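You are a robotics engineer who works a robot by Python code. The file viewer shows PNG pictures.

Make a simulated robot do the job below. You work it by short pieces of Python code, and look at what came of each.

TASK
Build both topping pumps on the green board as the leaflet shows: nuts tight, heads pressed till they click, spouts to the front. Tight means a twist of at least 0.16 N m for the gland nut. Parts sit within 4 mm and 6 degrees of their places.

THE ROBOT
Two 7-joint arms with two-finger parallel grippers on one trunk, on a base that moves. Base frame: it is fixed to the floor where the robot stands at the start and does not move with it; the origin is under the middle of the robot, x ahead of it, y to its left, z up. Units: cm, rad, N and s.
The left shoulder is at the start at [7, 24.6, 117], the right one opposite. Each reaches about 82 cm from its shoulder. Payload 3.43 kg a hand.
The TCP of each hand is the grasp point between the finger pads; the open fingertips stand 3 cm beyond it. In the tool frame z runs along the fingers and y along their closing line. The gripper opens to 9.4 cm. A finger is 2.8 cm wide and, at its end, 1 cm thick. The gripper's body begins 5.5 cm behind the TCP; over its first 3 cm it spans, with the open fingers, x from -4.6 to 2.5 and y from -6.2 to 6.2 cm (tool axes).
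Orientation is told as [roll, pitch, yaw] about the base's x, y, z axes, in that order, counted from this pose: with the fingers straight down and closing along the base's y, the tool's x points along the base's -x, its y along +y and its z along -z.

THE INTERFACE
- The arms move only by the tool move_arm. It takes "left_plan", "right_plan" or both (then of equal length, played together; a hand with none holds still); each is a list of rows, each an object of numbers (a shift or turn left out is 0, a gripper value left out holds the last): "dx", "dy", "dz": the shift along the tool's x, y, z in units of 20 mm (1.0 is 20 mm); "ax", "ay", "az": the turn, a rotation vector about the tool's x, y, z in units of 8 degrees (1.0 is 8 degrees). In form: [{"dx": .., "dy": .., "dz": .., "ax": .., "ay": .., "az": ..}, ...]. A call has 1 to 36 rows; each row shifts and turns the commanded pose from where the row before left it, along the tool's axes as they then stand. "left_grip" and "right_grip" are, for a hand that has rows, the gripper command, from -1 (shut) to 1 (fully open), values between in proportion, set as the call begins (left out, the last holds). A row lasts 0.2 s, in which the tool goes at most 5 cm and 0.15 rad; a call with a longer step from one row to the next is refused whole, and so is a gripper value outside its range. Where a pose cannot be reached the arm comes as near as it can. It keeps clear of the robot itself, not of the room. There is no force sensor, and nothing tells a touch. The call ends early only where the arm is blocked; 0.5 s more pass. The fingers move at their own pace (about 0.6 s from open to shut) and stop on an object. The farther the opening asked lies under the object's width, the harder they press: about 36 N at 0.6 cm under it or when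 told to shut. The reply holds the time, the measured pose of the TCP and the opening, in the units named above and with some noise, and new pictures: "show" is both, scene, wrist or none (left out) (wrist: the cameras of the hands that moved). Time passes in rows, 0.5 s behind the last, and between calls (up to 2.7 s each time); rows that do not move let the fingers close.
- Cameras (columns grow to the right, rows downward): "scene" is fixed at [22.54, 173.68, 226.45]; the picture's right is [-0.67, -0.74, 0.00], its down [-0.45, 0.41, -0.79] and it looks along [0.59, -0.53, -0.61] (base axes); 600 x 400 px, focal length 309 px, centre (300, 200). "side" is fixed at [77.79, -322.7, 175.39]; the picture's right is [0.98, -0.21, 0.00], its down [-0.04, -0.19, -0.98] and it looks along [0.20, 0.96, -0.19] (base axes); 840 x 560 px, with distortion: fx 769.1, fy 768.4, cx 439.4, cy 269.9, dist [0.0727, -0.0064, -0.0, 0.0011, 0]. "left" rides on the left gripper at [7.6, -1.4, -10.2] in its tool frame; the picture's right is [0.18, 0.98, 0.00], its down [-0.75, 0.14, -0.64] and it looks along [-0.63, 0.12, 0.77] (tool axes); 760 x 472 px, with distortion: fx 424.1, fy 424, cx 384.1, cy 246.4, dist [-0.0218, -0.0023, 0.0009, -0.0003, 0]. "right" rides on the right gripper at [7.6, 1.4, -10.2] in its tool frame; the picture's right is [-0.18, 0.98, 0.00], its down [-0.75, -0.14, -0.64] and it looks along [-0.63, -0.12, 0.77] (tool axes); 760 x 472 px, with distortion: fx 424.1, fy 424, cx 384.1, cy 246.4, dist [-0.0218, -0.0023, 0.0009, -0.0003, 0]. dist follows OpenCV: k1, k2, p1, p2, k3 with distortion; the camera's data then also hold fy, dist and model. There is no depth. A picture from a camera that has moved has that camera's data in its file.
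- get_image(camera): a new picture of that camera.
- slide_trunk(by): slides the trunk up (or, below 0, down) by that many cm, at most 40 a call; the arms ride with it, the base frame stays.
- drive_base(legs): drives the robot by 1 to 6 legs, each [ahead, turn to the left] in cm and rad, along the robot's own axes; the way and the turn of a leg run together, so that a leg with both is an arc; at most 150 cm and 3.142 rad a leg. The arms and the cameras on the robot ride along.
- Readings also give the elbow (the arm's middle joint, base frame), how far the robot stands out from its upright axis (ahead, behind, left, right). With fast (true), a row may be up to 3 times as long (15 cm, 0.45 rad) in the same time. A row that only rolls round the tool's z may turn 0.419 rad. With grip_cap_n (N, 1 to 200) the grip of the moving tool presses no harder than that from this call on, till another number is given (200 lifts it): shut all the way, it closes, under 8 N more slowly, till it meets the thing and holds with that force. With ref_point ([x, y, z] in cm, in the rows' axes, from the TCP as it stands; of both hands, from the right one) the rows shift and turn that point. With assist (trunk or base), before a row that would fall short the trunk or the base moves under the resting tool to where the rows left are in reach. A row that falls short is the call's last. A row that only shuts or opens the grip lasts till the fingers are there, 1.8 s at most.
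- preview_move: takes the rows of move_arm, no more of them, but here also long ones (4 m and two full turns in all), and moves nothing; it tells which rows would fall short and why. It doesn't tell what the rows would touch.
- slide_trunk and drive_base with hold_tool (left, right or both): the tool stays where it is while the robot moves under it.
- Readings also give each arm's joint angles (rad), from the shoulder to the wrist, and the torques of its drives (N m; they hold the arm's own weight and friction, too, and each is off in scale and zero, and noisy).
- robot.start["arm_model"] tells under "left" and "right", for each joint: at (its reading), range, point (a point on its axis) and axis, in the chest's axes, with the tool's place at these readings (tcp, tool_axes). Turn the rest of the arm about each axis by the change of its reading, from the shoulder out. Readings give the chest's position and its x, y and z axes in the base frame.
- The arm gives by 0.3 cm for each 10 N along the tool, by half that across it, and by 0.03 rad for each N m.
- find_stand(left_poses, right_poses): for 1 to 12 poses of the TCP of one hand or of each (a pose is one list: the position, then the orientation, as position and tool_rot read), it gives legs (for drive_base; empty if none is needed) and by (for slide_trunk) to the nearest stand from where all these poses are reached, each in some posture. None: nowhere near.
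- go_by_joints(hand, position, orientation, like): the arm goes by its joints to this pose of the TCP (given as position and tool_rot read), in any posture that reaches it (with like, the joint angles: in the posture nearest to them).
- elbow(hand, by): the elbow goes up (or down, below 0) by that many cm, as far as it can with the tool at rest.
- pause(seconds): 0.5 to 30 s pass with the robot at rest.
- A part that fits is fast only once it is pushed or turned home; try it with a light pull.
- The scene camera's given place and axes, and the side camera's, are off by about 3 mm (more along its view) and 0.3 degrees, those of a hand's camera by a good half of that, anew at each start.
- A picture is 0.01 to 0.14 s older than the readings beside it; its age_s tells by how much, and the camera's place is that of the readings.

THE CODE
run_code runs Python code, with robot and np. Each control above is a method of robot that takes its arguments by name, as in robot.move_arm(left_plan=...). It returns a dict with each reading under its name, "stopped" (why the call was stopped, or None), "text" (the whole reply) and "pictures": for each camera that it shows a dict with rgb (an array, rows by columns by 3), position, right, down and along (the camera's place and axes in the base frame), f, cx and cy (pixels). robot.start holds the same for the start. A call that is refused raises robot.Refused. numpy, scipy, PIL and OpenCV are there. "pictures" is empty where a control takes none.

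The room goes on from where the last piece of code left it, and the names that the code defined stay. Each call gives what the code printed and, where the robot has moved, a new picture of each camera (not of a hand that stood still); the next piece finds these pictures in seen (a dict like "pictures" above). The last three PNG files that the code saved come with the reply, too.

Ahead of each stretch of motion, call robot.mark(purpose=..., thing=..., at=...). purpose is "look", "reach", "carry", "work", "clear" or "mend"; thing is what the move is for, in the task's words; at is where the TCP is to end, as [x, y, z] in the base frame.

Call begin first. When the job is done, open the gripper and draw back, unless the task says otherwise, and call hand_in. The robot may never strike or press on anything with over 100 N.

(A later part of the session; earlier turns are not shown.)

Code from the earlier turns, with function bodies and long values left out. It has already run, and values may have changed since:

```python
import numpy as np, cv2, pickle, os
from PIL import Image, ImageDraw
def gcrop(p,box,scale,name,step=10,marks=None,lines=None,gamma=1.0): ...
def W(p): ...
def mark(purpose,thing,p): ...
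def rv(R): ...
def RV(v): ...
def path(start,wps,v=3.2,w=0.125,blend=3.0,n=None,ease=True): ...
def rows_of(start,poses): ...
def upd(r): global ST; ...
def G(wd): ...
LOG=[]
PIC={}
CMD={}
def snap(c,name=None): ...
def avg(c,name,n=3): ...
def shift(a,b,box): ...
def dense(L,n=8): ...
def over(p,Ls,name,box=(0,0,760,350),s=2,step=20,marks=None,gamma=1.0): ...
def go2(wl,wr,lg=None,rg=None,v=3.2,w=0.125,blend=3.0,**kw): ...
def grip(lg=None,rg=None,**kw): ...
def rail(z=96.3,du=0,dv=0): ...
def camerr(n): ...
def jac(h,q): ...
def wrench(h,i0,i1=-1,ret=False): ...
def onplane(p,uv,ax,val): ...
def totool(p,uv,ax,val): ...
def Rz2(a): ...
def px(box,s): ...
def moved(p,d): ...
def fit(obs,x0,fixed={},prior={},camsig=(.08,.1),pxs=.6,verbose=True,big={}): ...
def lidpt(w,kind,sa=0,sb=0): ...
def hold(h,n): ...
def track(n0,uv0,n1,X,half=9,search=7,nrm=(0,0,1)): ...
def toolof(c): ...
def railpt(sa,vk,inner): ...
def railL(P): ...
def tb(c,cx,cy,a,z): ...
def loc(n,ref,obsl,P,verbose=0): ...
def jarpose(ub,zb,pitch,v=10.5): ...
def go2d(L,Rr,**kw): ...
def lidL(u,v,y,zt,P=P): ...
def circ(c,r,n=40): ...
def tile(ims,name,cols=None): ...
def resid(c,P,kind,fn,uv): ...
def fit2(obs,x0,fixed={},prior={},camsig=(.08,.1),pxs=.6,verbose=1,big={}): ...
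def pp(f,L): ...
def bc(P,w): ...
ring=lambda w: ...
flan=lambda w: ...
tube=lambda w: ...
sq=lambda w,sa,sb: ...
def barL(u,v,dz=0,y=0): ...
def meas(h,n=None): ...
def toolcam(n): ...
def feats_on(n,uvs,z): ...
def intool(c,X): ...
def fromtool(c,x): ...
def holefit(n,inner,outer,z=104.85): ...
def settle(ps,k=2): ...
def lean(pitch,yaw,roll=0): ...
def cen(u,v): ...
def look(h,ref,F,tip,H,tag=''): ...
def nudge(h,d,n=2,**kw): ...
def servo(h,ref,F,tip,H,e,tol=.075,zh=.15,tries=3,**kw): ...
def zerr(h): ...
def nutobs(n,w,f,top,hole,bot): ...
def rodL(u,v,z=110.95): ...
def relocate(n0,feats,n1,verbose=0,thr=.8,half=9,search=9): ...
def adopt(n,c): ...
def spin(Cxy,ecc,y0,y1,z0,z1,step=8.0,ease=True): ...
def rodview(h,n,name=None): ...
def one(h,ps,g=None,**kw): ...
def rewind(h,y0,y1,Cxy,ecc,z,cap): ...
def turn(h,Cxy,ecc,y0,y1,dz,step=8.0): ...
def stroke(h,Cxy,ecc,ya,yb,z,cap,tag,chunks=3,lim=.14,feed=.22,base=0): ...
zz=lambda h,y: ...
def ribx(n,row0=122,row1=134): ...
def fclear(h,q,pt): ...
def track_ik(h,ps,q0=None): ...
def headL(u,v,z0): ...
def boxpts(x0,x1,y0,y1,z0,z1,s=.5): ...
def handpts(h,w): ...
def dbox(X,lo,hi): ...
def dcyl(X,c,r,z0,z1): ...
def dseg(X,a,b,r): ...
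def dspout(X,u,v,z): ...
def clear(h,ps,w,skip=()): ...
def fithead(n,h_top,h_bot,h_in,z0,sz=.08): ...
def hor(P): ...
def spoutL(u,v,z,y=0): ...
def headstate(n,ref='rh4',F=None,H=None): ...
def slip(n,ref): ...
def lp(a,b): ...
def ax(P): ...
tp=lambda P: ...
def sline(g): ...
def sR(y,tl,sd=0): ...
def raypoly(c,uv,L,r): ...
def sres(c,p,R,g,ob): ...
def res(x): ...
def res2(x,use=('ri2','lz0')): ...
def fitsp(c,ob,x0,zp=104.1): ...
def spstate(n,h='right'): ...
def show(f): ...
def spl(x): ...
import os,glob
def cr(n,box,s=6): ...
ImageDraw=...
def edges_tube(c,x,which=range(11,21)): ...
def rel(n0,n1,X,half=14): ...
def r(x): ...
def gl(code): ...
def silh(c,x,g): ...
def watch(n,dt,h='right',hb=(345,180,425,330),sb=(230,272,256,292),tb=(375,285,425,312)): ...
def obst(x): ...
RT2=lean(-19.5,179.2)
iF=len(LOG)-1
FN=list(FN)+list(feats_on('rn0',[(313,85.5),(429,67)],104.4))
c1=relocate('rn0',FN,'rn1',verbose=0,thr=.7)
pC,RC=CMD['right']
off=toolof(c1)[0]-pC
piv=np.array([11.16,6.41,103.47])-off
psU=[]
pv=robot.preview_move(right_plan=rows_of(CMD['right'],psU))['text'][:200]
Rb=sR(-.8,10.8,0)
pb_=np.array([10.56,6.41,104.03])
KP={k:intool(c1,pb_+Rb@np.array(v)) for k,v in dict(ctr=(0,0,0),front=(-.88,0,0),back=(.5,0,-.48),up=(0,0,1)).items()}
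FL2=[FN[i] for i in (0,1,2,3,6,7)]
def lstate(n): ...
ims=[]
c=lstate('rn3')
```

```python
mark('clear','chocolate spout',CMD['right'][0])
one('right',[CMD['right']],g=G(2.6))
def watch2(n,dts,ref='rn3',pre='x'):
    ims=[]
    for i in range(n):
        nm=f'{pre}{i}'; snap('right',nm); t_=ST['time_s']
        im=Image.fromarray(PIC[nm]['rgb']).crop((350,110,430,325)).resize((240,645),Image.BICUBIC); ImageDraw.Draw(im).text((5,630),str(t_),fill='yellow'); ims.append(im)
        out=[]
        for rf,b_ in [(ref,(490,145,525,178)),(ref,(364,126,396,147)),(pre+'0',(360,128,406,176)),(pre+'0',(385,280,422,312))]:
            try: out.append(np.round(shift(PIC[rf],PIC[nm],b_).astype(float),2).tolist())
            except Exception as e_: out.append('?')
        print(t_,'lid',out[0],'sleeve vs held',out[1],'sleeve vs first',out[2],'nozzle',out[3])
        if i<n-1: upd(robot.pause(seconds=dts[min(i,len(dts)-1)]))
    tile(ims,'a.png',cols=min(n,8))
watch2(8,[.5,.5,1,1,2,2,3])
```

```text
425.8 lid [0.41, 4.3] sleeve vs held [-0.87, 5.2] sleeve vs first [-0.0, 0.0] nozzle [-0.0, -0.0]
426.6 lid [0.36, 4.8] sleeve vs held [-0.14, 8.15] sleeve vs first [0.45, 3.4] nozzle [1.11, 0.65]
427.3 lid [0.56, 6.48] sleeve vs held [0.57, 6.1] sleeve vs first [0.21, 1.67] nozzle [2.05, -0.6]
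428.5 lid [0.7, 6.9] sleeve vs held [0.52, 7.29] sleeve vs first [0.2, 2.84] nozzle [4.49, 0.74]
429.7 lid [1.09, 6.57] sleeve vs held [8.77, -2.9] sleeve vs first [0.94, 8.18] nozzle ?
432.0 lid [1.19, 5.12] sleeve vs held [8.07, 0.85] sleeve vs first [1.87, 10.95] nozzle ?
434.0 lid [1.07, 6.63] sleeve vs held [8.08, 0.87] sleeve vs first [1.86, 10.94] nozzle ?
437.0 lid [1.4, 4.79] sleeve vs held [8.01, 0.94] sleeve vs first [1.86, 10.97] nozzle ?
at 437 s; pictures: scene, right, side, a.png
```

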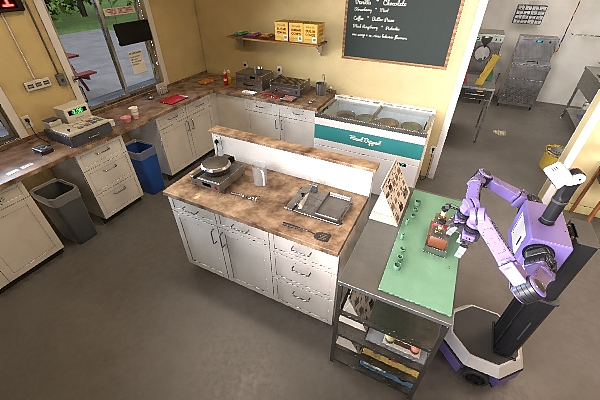

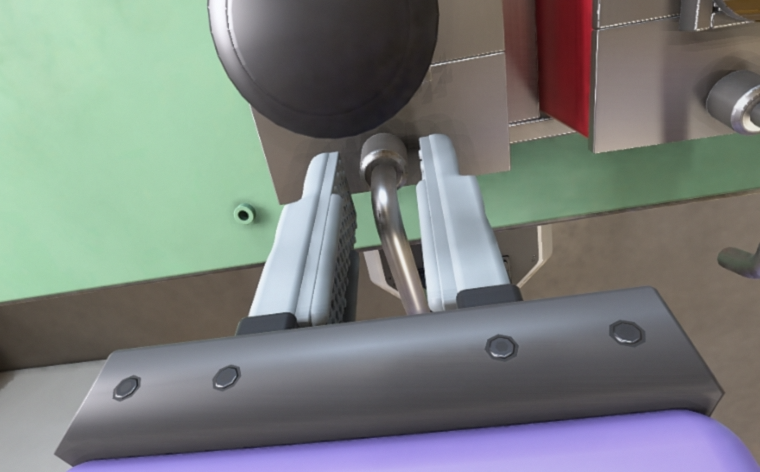

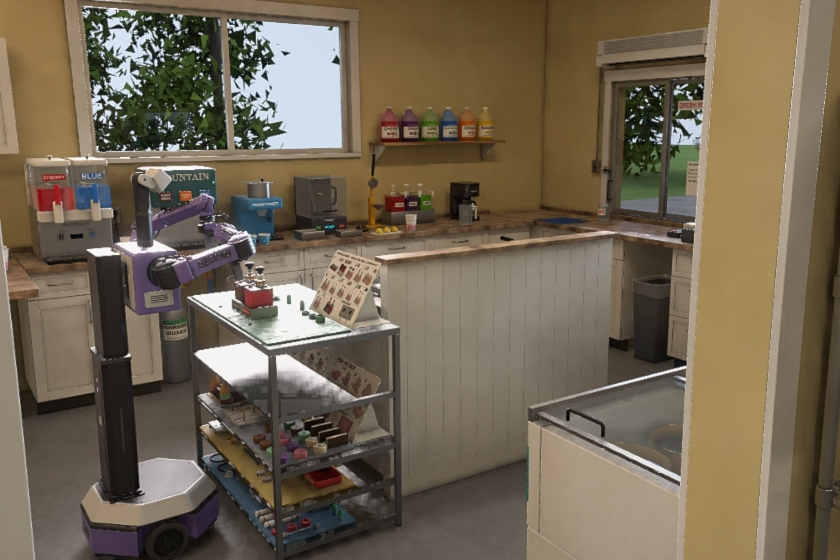

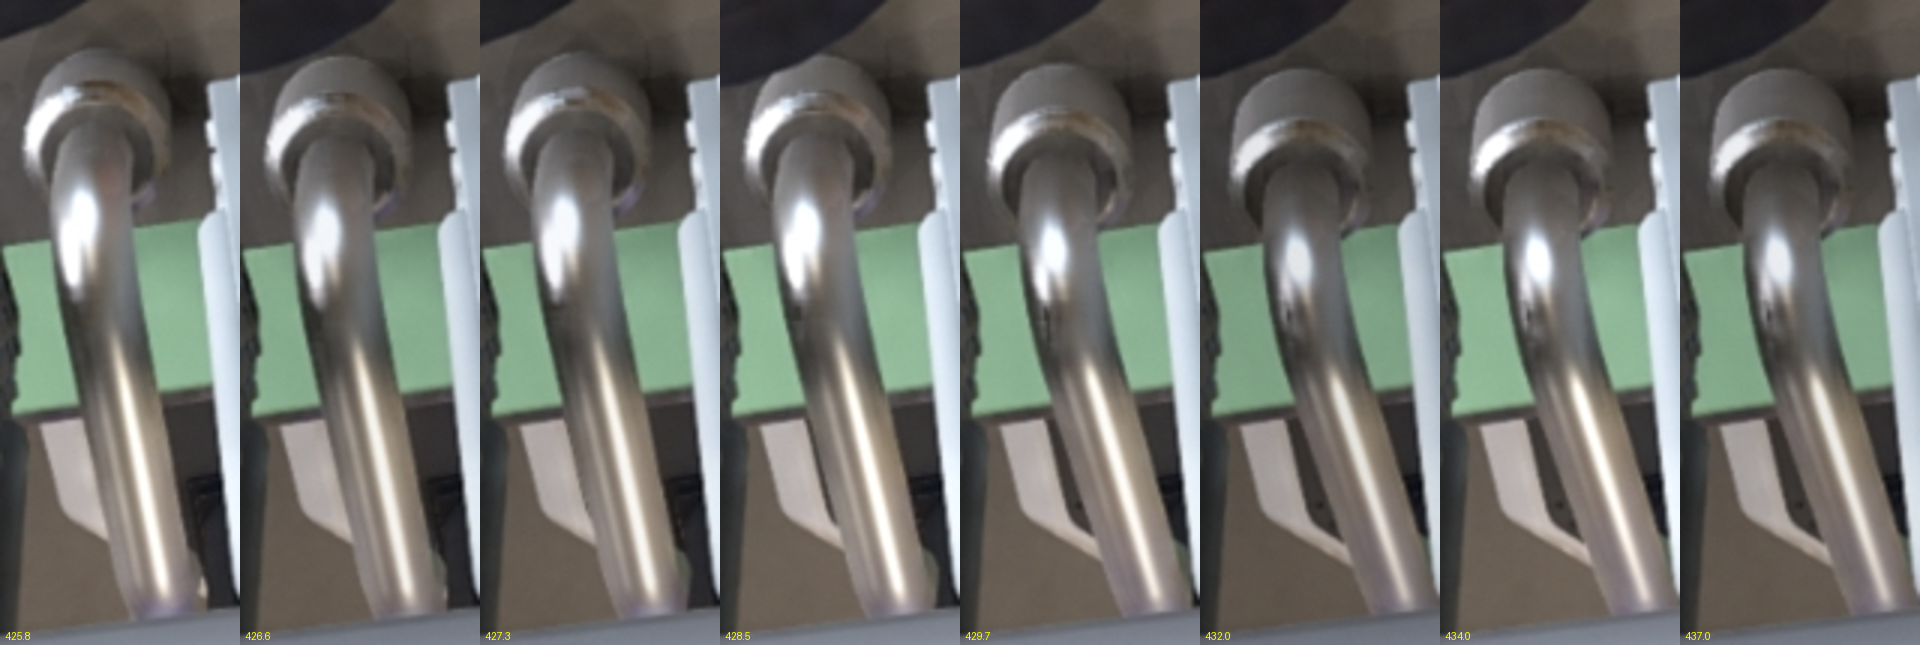

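```python
for nm in ['RS','RSr','RI','RIr']:
    R_=globals()[nm]; print(nm,'lean',np.degrees(np.arcsin(R_[0,2])).round(2),np.degrees(np.arcsin(R_[1,2])).round(2))
for n in ['rs1','rs2','rs3','ri2','ri3','ri4']:
    print(n,PIC[n]['cmd'][0],np.degrees(np.arcsin(PIC[n]['cmd'][1][0,2])).round(1))
ims=[]
for n in ['rs2','rs3','ri2','ri4','rn1']:
    gcrop(PIC[n],(360,92,405,160),8,'t.png',10); im=Image.open('t.png').copy(); ImageDraw.Draw(im).text((150,520),n,fill='yellow'); ims.append(im)
tile(ims,'a.png'); os.remove('t.png')
avg('right','rn4',4); c=relocate('rn0',FL2,'rn4',verbose=1,thr=.6); print(toolof(c)[0],toolof(c)[0]-CMD['right'][0])
over(c,spl([10.56,6.41,104.03,3,10.8,0]),'b.png',box=(340,110,450,325),s=7)
gcrop(PIC['sdH'],(228,252,262,290),30,'c.png',5)
```

```text
RS lean 8.0 0.0
RSr lean 8.0 0.0
RI lean 5.3 0.0
RIr lean 5.3 0.0
rs1 [ 32.27   -7.564 100.501] 8.0
rs2 [ 32.27   -7.654 100.501] 8.0
rs3 [ 32.12   -7.654 106.701] 8.0
ri2 [  9.929  -6.284 115.896] 5.3
ri3 [  9.667  -6.387 112.99 ] 5.3
ri4 [  9.779  -6.384 112.025] 5.3
tracked 3 of 6 [0.7 0.4 0.1]
[  9.52    6.371 108.615] [ 0.302  0.083 -0.031]
at 437 s; pictures: a.png, b.png, c.png
```

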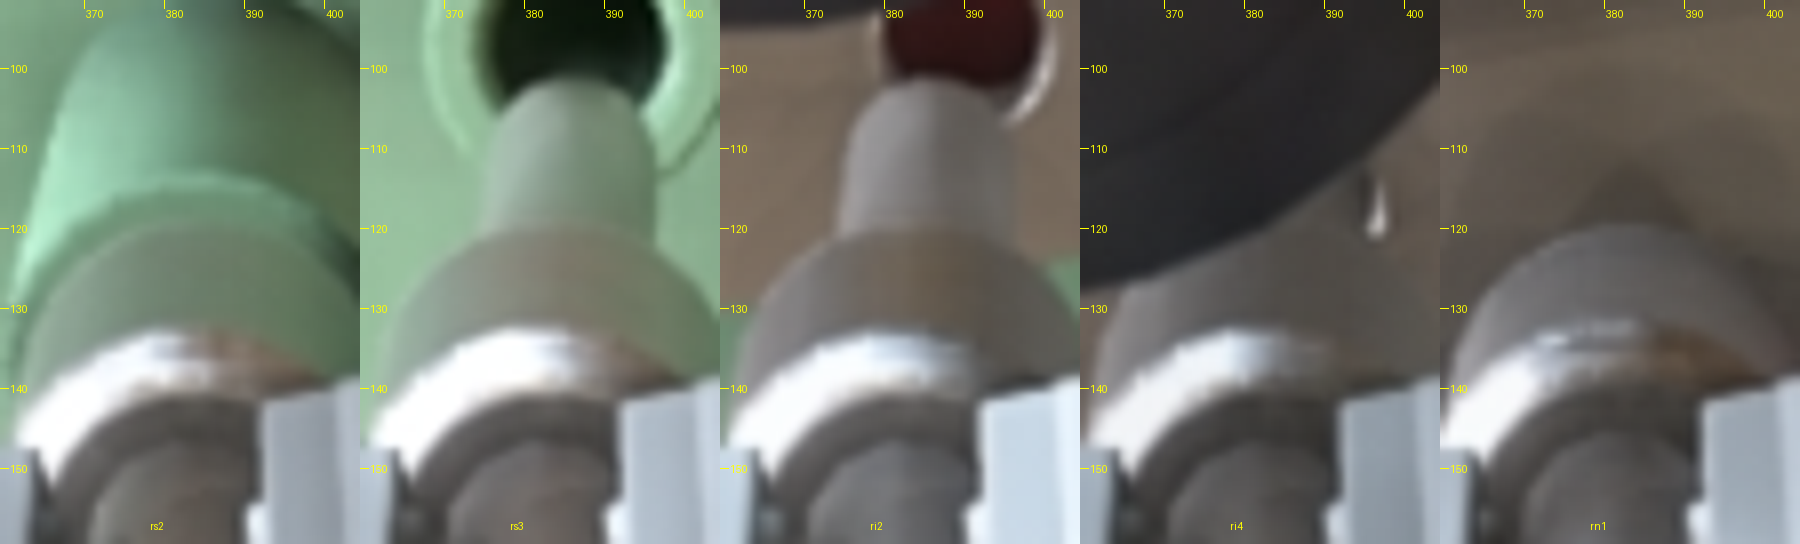

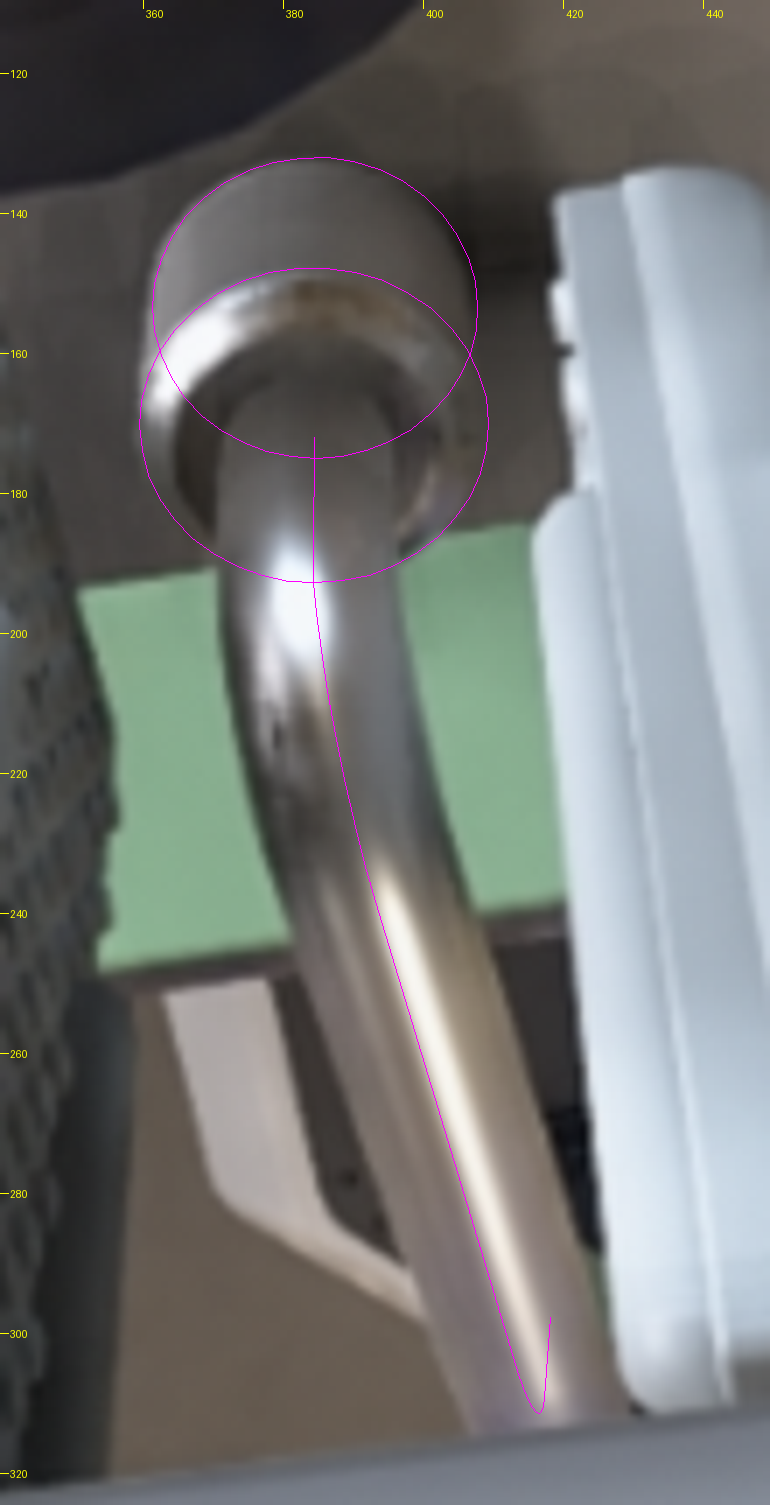

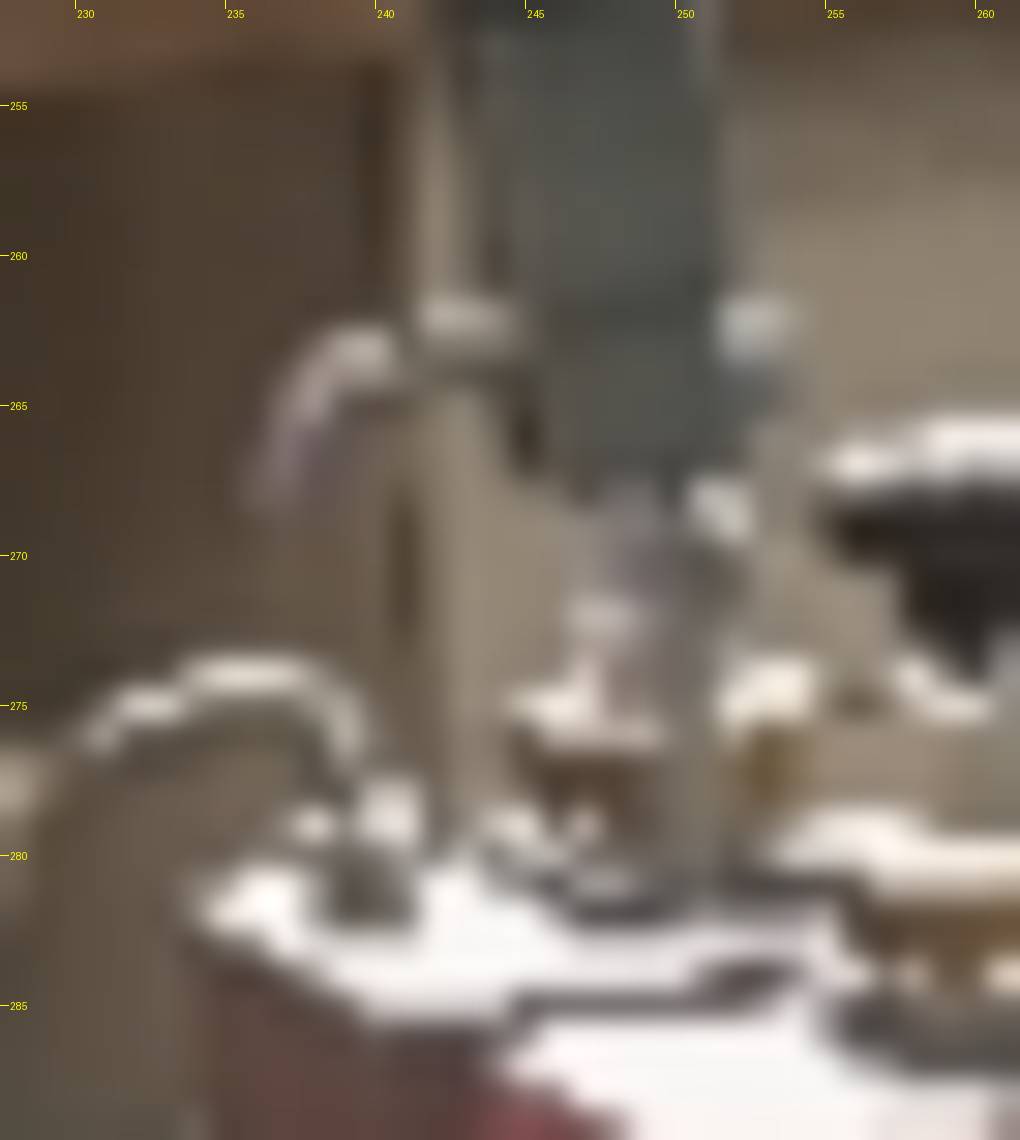

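```python
RT3=lean(-21,179.2)
gp=np.array([10.56,6.41,104.03])-RT3@np.array([.2,0,5.1]); cp=np.array([gp[0]-.26,6.30,gp[2]+.02]); print(gp,cp)
ps=path(CMD['right'],[(cp,RT3)],v=0.6,w=.06); assert len(ps)<7
pv=robot.preview_move(right_plan=rows_of(CMD['right'],ps))['text'][:200]; assert 'every row' in pv,pv
mark('mend','chocolate spout',cp)
one('right',ps,grip_cap_n=200)
avg('right','rp0'); iF=len(LOG)-1
c=relocate('rn0',FL2,'rp0',verbose=1,thr=.6); print(toolof(c)[0],toolof(c)[0]-CMD['right'][0])
ok=abs(toolof(c)[0][1]-6.385)<.09 and abs(toolof(c)[0][2]-gp[2])<.2
print(ok)
if ok:
    one('right',[CMD['right']],g=-1)
    avg('right','rp1'); wrench('right',iF)
    c1=relocate('rn0',FL2,'rp1',verbose=1,thr=.6); print(toolof(c1)[0],toolof(c1)[0]-CMD['right'][0],ST['right_gripper_width'])
    over(c1,spl([10.56,6.41,104.03,-.8,10.8,0]),'a.png',box=(345,100,425,210),s=11)
```

```text
[  8.546   6.413 108.72 ] [  8.286   6.3   108.74 ]
tracked 6 of 6 [0.6 1.4 0.3 0.6 0.2 1. ]
[  8.603   6.341 108.735] [ 0.318  0.041 -0.005]
True
right dtq [-0.21  0.47 -0.21  0.62  0.25  0.08 -0.02] F [1.3 2.3 0.6] M [-0.33  0.02 -0.15]
tracked 6 of 6 [0.6 1.4 0.2 0.8 0.4 1. ]
[  8.587   6.34  108.719] [ 0.301  0.04  -0.02 ] 0.81
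at 439 s; pictures: scene, right, side, a.png
```

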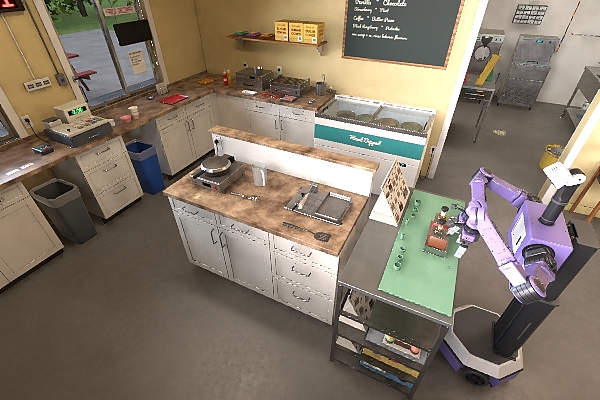

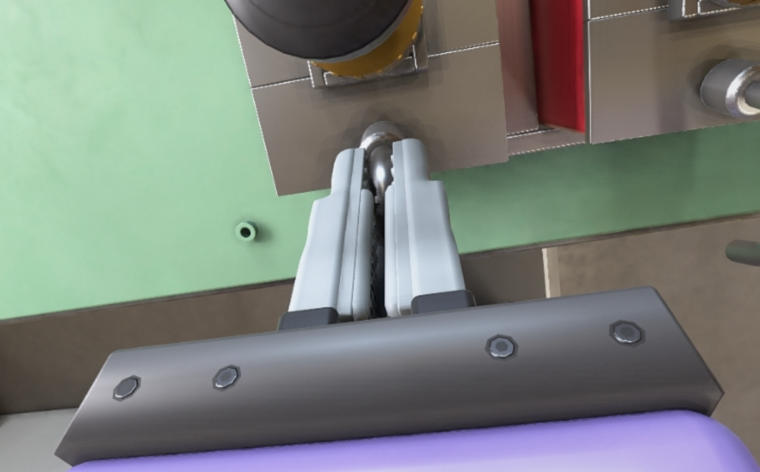

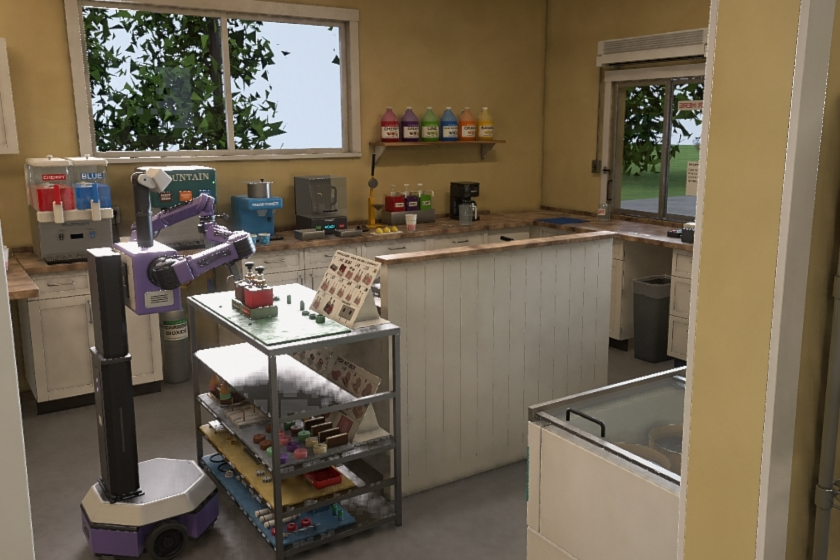

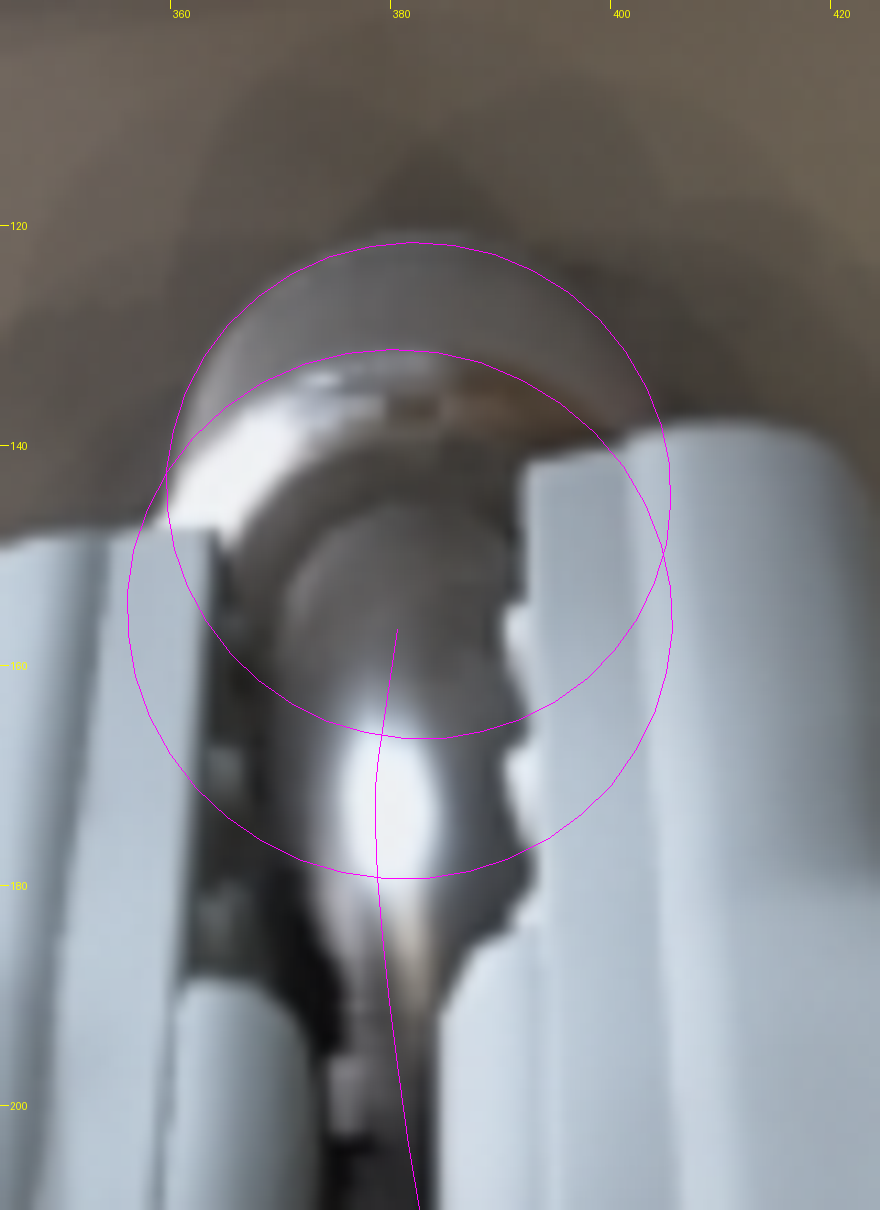

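```python
Rb=sR(-.8,10.8,0); pb_=np.array([10.575,6.39,104.03])
KP={k:intool(c1,pb_+Rb@np.array(v)) for k,v in dict(ctr=(0,0,0),front=(-.88,0,0),back=(.5,0,-.48),up=(0,0,1),tip=(0,0,-3.7)).items()}
holeN=pb_+Rb[:,2]*(103.65-104.03)/Rb[2,2]; print('hole',holeN)
pC,RC=CMD['right']; off=toolof(c1)[0]-pC; piv=holeN-off
psU=[]
for t,dz in [(.15,0.03),(.45,.1),(.75,.2),(.95,.45),(1,.95),(1,1.3)]:
    Rr_=RV(np.radians([0,10.6*t,0])); psU.append((piv+Rr_@(pC-piv)+np.array([0,0,dz]),Rr_@RC))
RUp=psU[-1][1]; assert np.abs(RUp-lean(-10.4,179.2)).max()<1e-6
top=psU[-1][0]+[0,0,3.3]
pv=robot.preview_move(right_plan=rows_of(CMD['right'],psU+[(top,RUp)]))['text'][:200]; assert 'every row' in pv,pv
avg('side','sdAB',3)
def lst(n):
    avg('right',n); F=wrench('right',iF,ret=True)
    c_=relocate('rn0',FL2,n,verbose=0,thr=.6); P={k:fromtool(c_,v) for k,v in KP.items()}; a_=P['up']-P['ctr']
    h_=P['ctr']+a_*(103.65-P['ctr'][2])/a_[2]
    print(n,'tilt %.2f side %.2f'%(np.degrees(np.arctan2(-a_[0],a_[2])),np.degrees(np.arctan2(-a_[1],a_[2]))),'ctr z %.3f tip z %.3f'%(P['ctr'][2],P['tip'][2]),'axis-hole',(h_-holeN)[:2],'off',toolof(c_)[0]-CMD['right'][0],'zerr',zerr('right'),'w',ST['right_gripper_width'])
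    try: print('  slip',shift(PIC['rp1'],PIC[n],(364,128,398,147)))
    except Exception: pass
    return c_,P,h_-holeN
mark('mend','chocolate spout',top)
one('right',psU)
c,P,e_=lst('rp2'); avg('side','sdAC',3)
print('lid in side picture',shift(PIC['sdAB'],PIC['sdAC'],(231,279,239,289)),'head',shift(PIC['sdAB'],PIC['sdAC'],(246,260,255,278)))
ims=[]
for n in ['sdAB','sdAC']:
    gcrop(PIC[n],(220,258,268,298),18,'t.png',10); ims.append(Image.open('t.png').copy())
tile(ims,'a.png'); os.remove('t.png')
```

```text
hole [ 10.647   6.389 103.65 ]
right dtq [ 0.99 -0.08  0.39  0.19  0.32  0.16 -0.03] F [ 1.1  0.3 -1.4] M [-0.06 -0.15 -0.04]
rp2 tilt 0.09 side -0.37 ctr z 105.348 tip z 101.648 axis-hole [-0.072 -0.038] off [ 0.237  0.033 -0.007] zerr [ 0.083 -0.041  0.068] w 0.81
  slip [ 0.827 -0.242]
lid in side picture [-0.142 -0.179] head [ 0.022 -0.041]
at 441 s; pictures: scene, right, side, a.png
```

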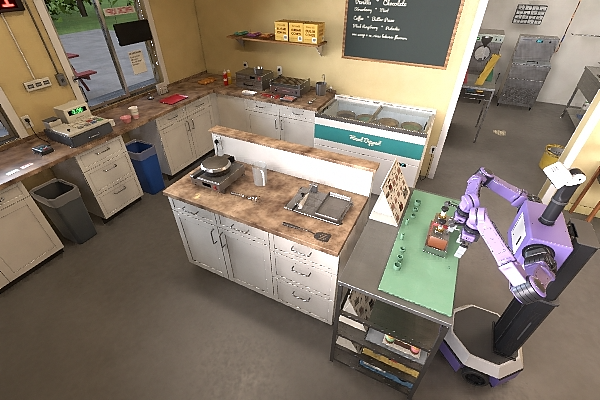

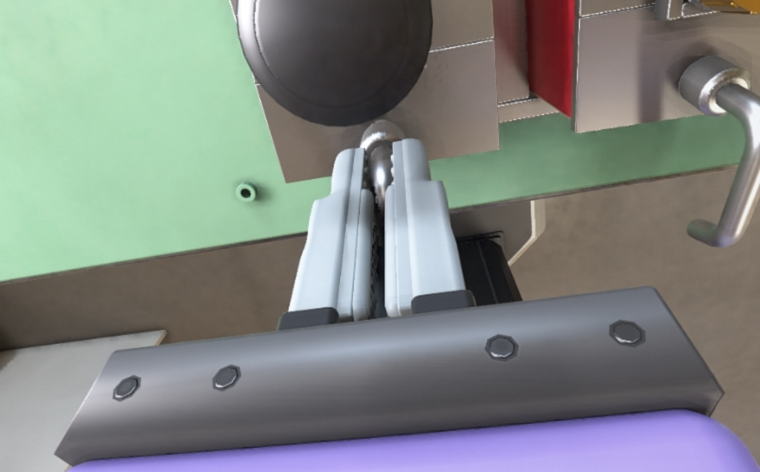

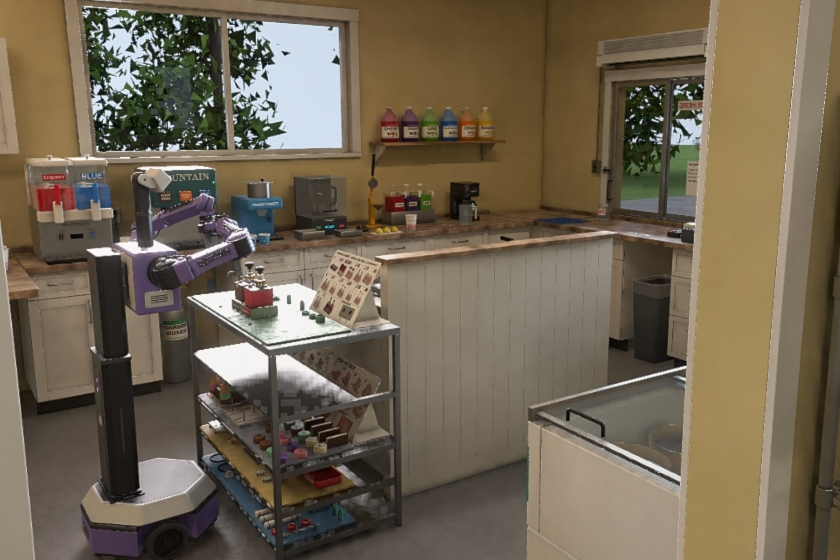

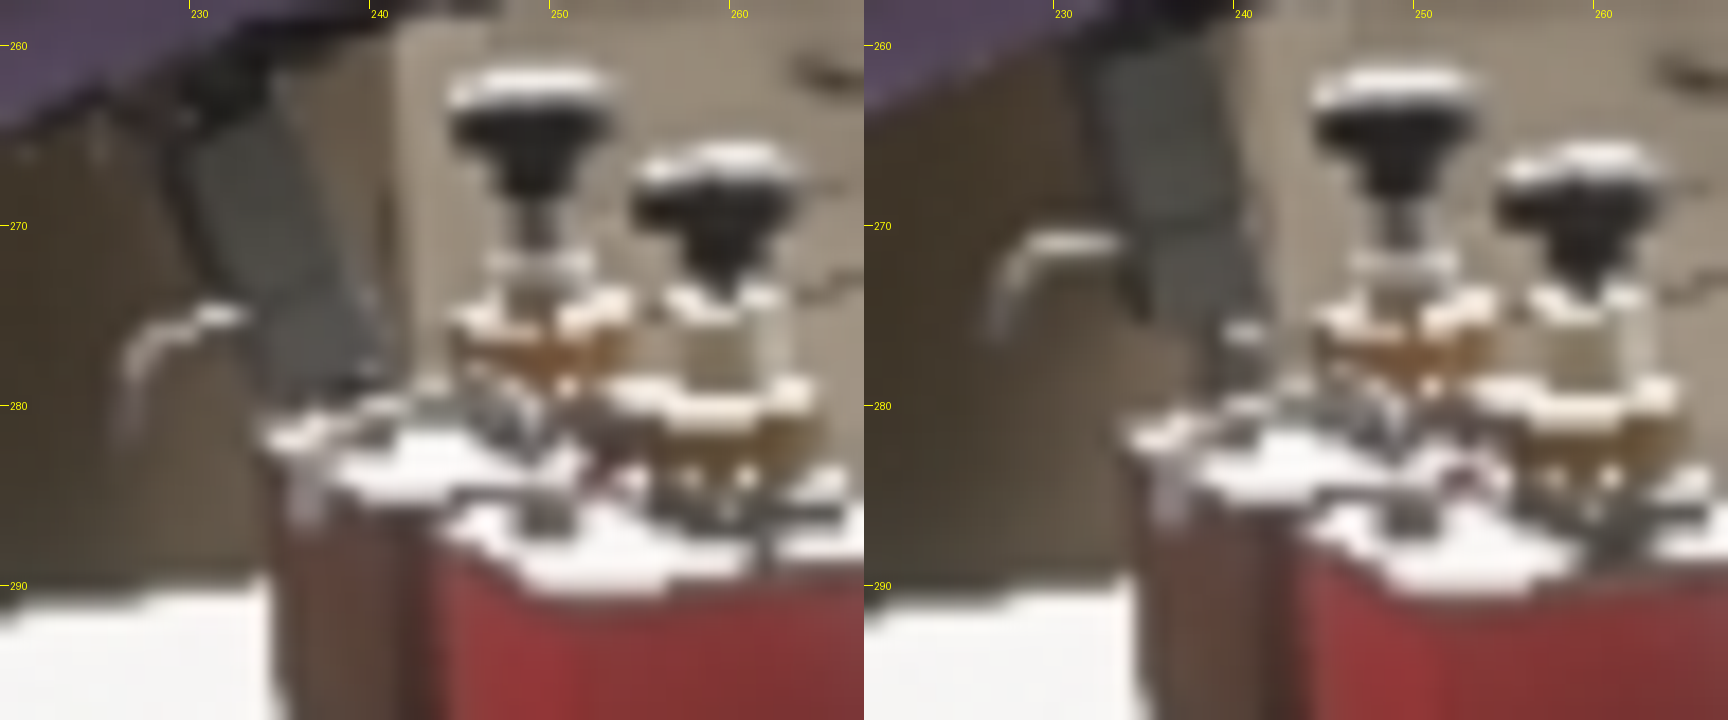

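```python
top=CMD['right'][0]+[0.06,0.03,3.4]
mark('mend','chocolate spout',top)
one('right',path(CMD['right'],[(top,RUp)],v=1.1))
c,P,e_=lst('rp3')
hc=np.array([holeN[0],holeN[1],103.87])
over(c,[circ(hc,.54),circ(hc,.64),circ(P['tip'],.5),circ(P['ctr'],.9)],'b.png',box=(355,80,420,160),s=12)
gcrop(c,(355,80,420,160),12,'a.png',10)
tile([Image.open('a.png').copy(),Image.open('b.png').copy()],'a.png'); os.remove('b.png')
```

```text
right dtq [ 1.07  0.31  0.14 -1.16  0.25 -0.03 -0.04] F [-1.9 -0.7 -2.6] M [ 0.32 -0.7   0.02]
rp3 tilt 0.01 side -0.36 ctr z 108.628 tip z 104.929 axis-hole [-0.079 -0.162] off [ 0.18  -0.103 -0.125] zerr [-0.008 -0.156  0.007] w 0.81
  slip [ 0.777 -0.131]
at 442 s; pictures: scene, right, side, a.png
```

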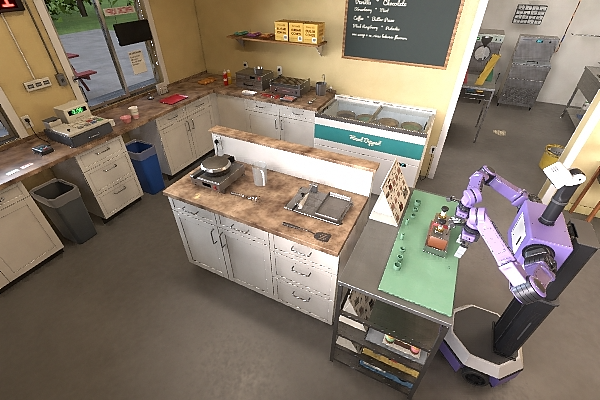

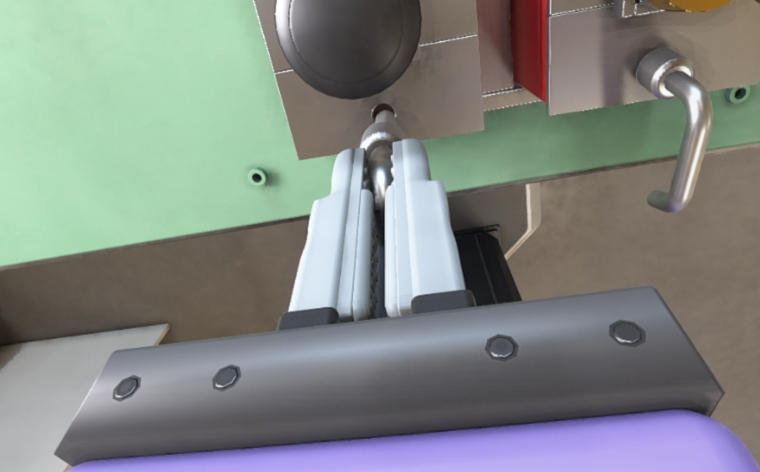

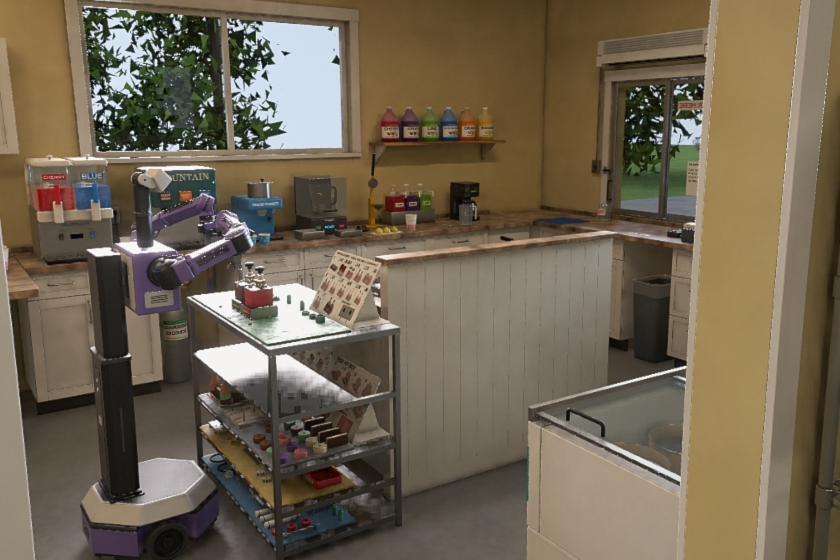

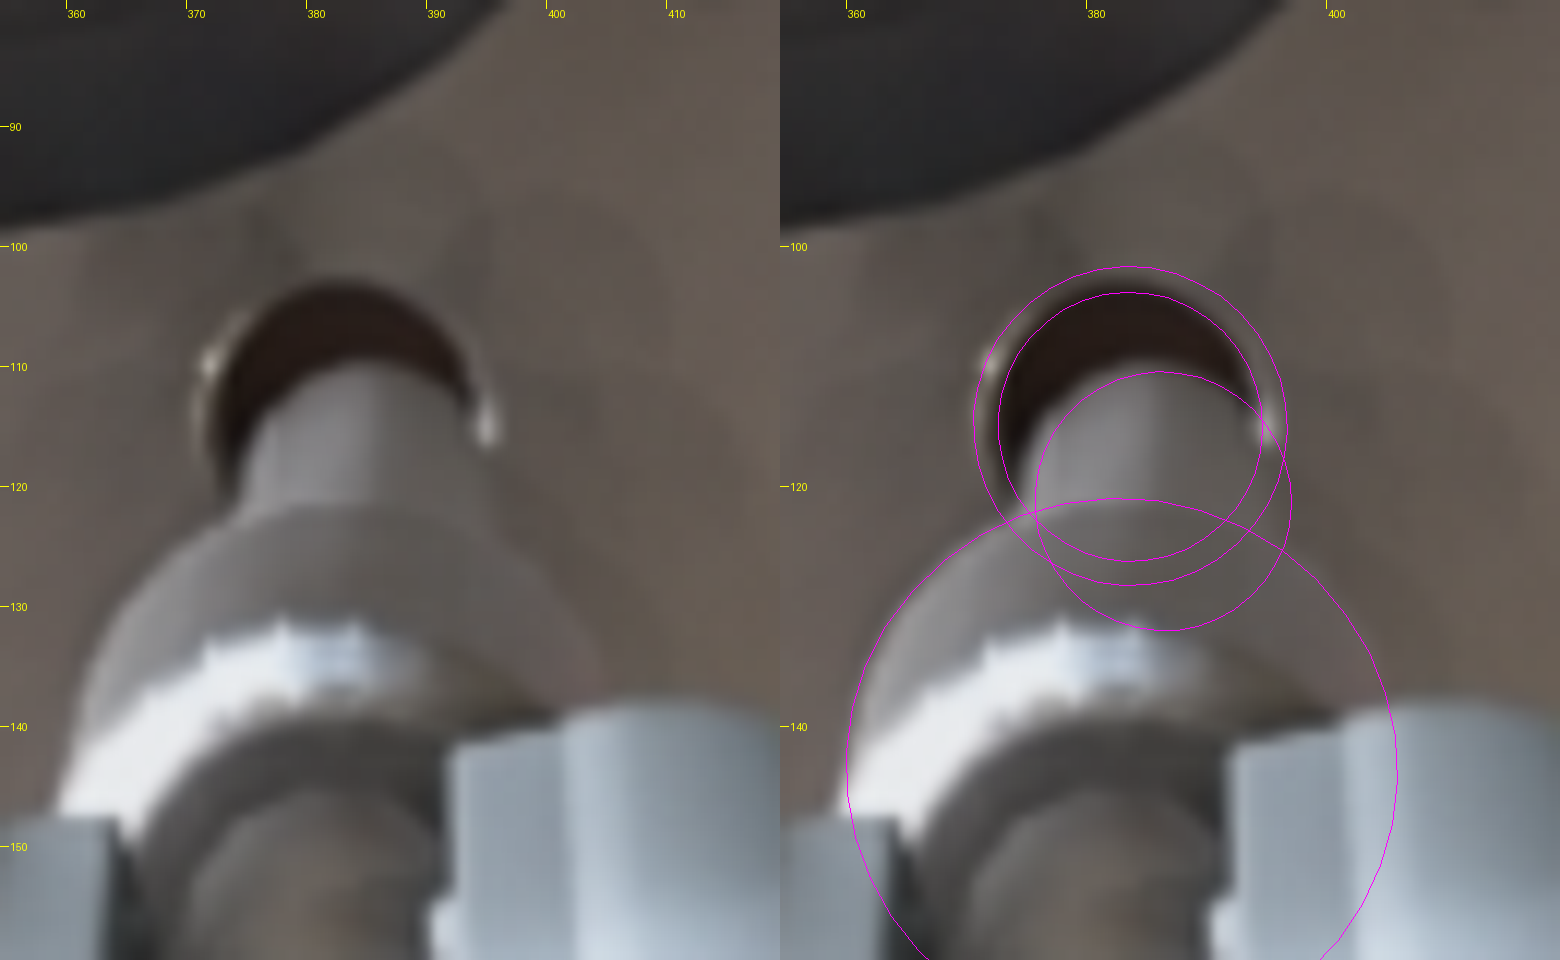

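```python
mark('work','chocolate spout',CMD['right'][0]+[0.02,0.04,-4.9])
nudge('right',[0.02,0.04,-0.95],n=2)
c,P,e_=lst('rp4')
tipcorr=np.array([.025,.025])
print('tip error',P['tip'][:2]-holeN[:2]+tipcorr)
over(c,[circ(hc,.54),circ(P['tip'],.5)],'b.png',box=(355,80,420,160),s=12)
gcrop(c,(355,80,420,160),12,'a.png',10)
tile([Image.open('a.png').copy(),Image.open('b.png').copy()],'a.png'); os.remove('b.png')
```

```text
right dtq [ 0.36  0.44  0.07 -0.39  0.12  0.12 -0.06] F [-0.9  0.3 -0.6] M [-0.16 -0.28 -0.08]
rp4 tilt 0.07 side -0.35 ctr z 107.743 tip z 104.043 axis-hole [ 0.057 -0.058] off [ 0.286 -0.045 -0.061] zerr [ 0.144 -0.153  0.091] w 0.81
  slip [ 1.028 -0.124]
tip error [ 0.081 -0.03 ]
at 443 s; pictures: scene, right, side, a.png
```

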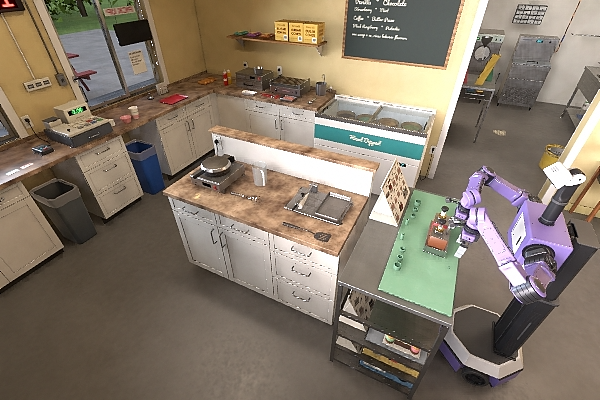

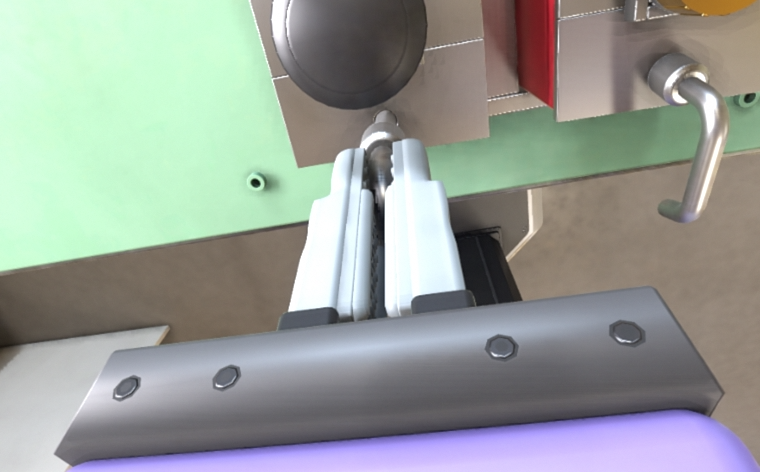

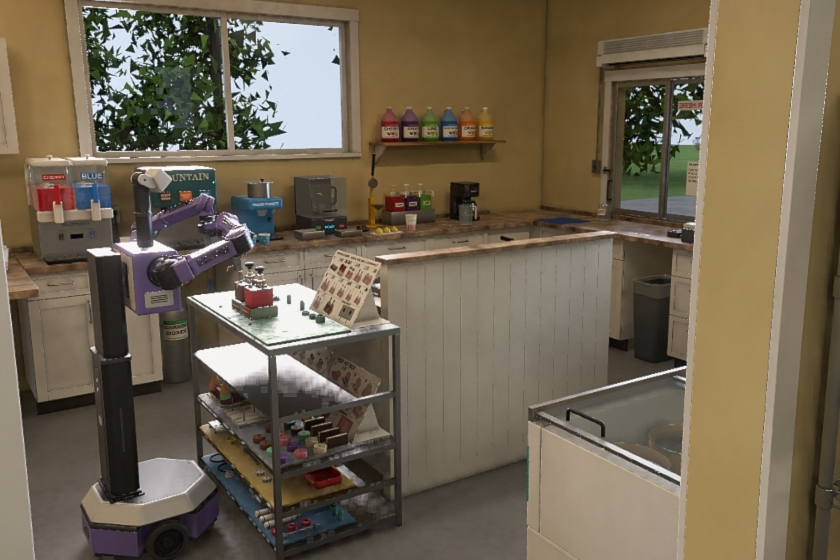

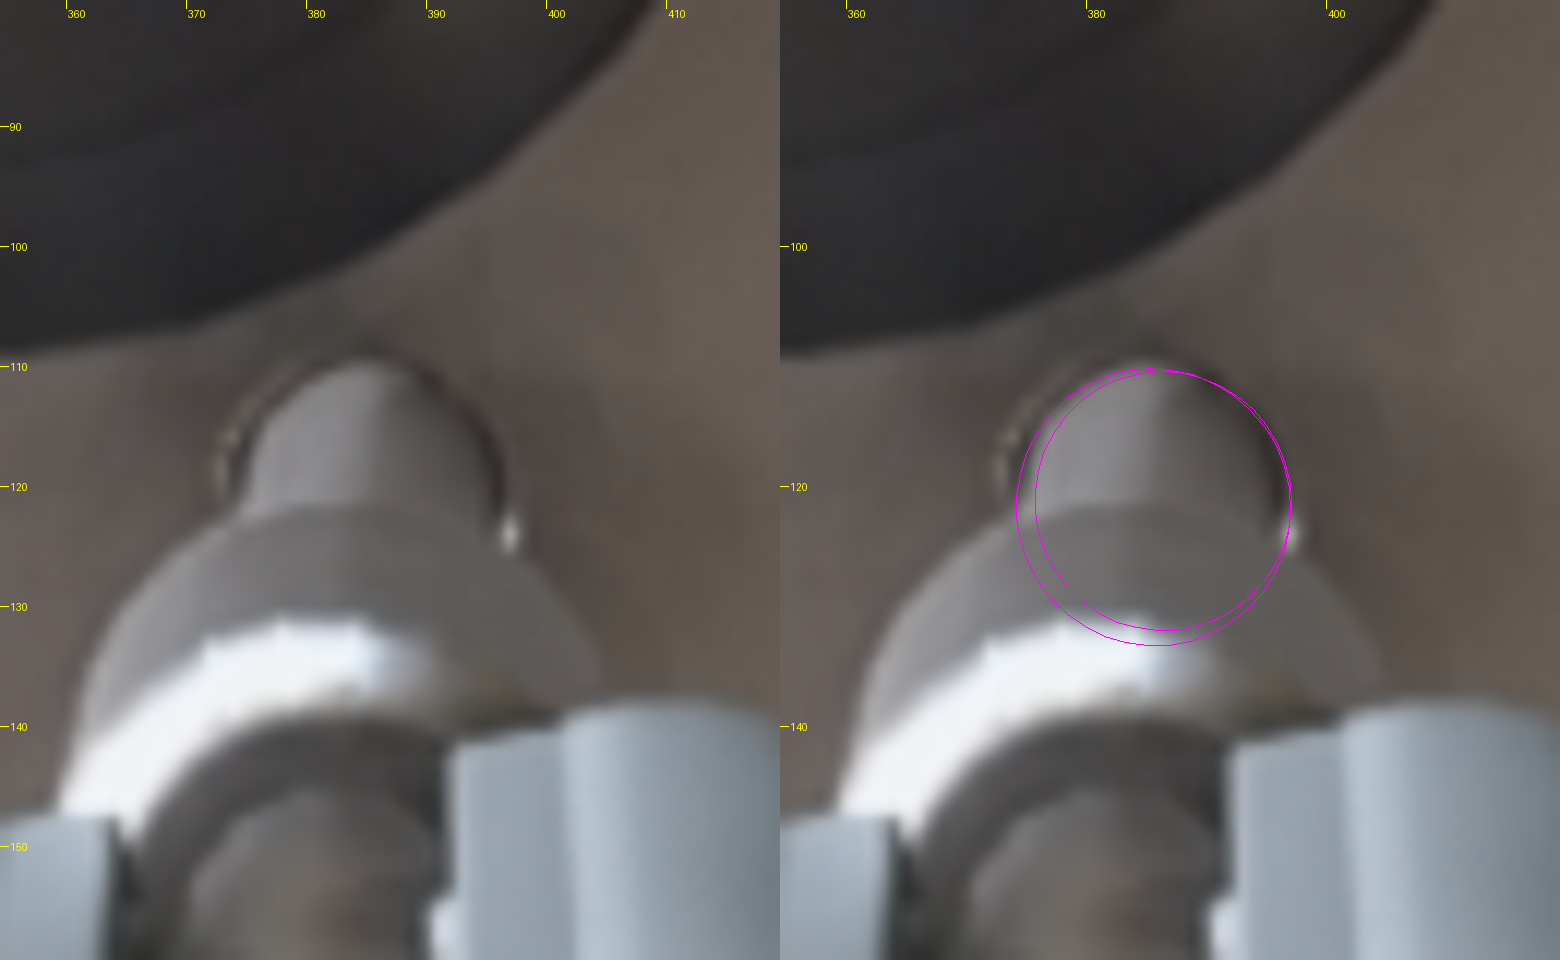

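```python
z0=P['ctr'][2]; pz=CMD['right'][0].copy()
nudge('right',[-0.07,0.0,-0.8],n=2)
c,P,e_=lst('rp5')
if P['ctr'][2]<z0-0.65:
    zseat=CMD['right'][0][2]-(P['ctr'][2]-103.87); print('seat cmd z',zseat)
    p1=CMD['right'][0].copy(); p1[2]=zseat; p1[1]-=0.02
    ps=[(CMD['right'][0]+(p1-CMD['right'][0])*t,RUp) for t in (.25,.55,.8,.95)]+[(p1+[0,0,-d],RUp) for d in (.3,.8,1.3,1.7,1.8)]
    one('right',ps)
    c,P,e_=lst('rp6'); avg('side','sdAD',3)
    print(ST['stopped'],CMD['right'][0])
```

```text
right dtq [ 0.65  0.74  0.39 -0.26  0.12  0.02 -0.02] F [-0.1  1.3 -1.5] M [-0.19 -0.19 -0.05]
rp5 tilt 0.01 side -0.34 ctr z 106.981 tip z 103.281 axis-hole [-0.048  0.047] off [ 0.261  0.054 -0.023] zerr [0.095 0.014 0.129] w 0.8
  slip [ 1.148 -0.094]
seat cmd z 108.87152525512239
right dtq [-10.33  -1.81 -10.54   4.5    1.72   0.88  -0.03] F [ 4.3  4.4 30.1] M [-0.92  0.23 -0.21]
tracked 3 of 6 [0.9 0.4 0.2]
rp6 tilt 1.32 side -0.02 ctr z 103.799 tip z 100.100 axis-hole [-0.161  0.16 ] off [0.03  0.141 1.68 ] zerr [-0.104  0.137  1.795] w 0.82
  slip [ 0.044 -0.32 ]
None [  9.263   6.35  107.072]
at 446 s; pictures: scene, right, left, side
```

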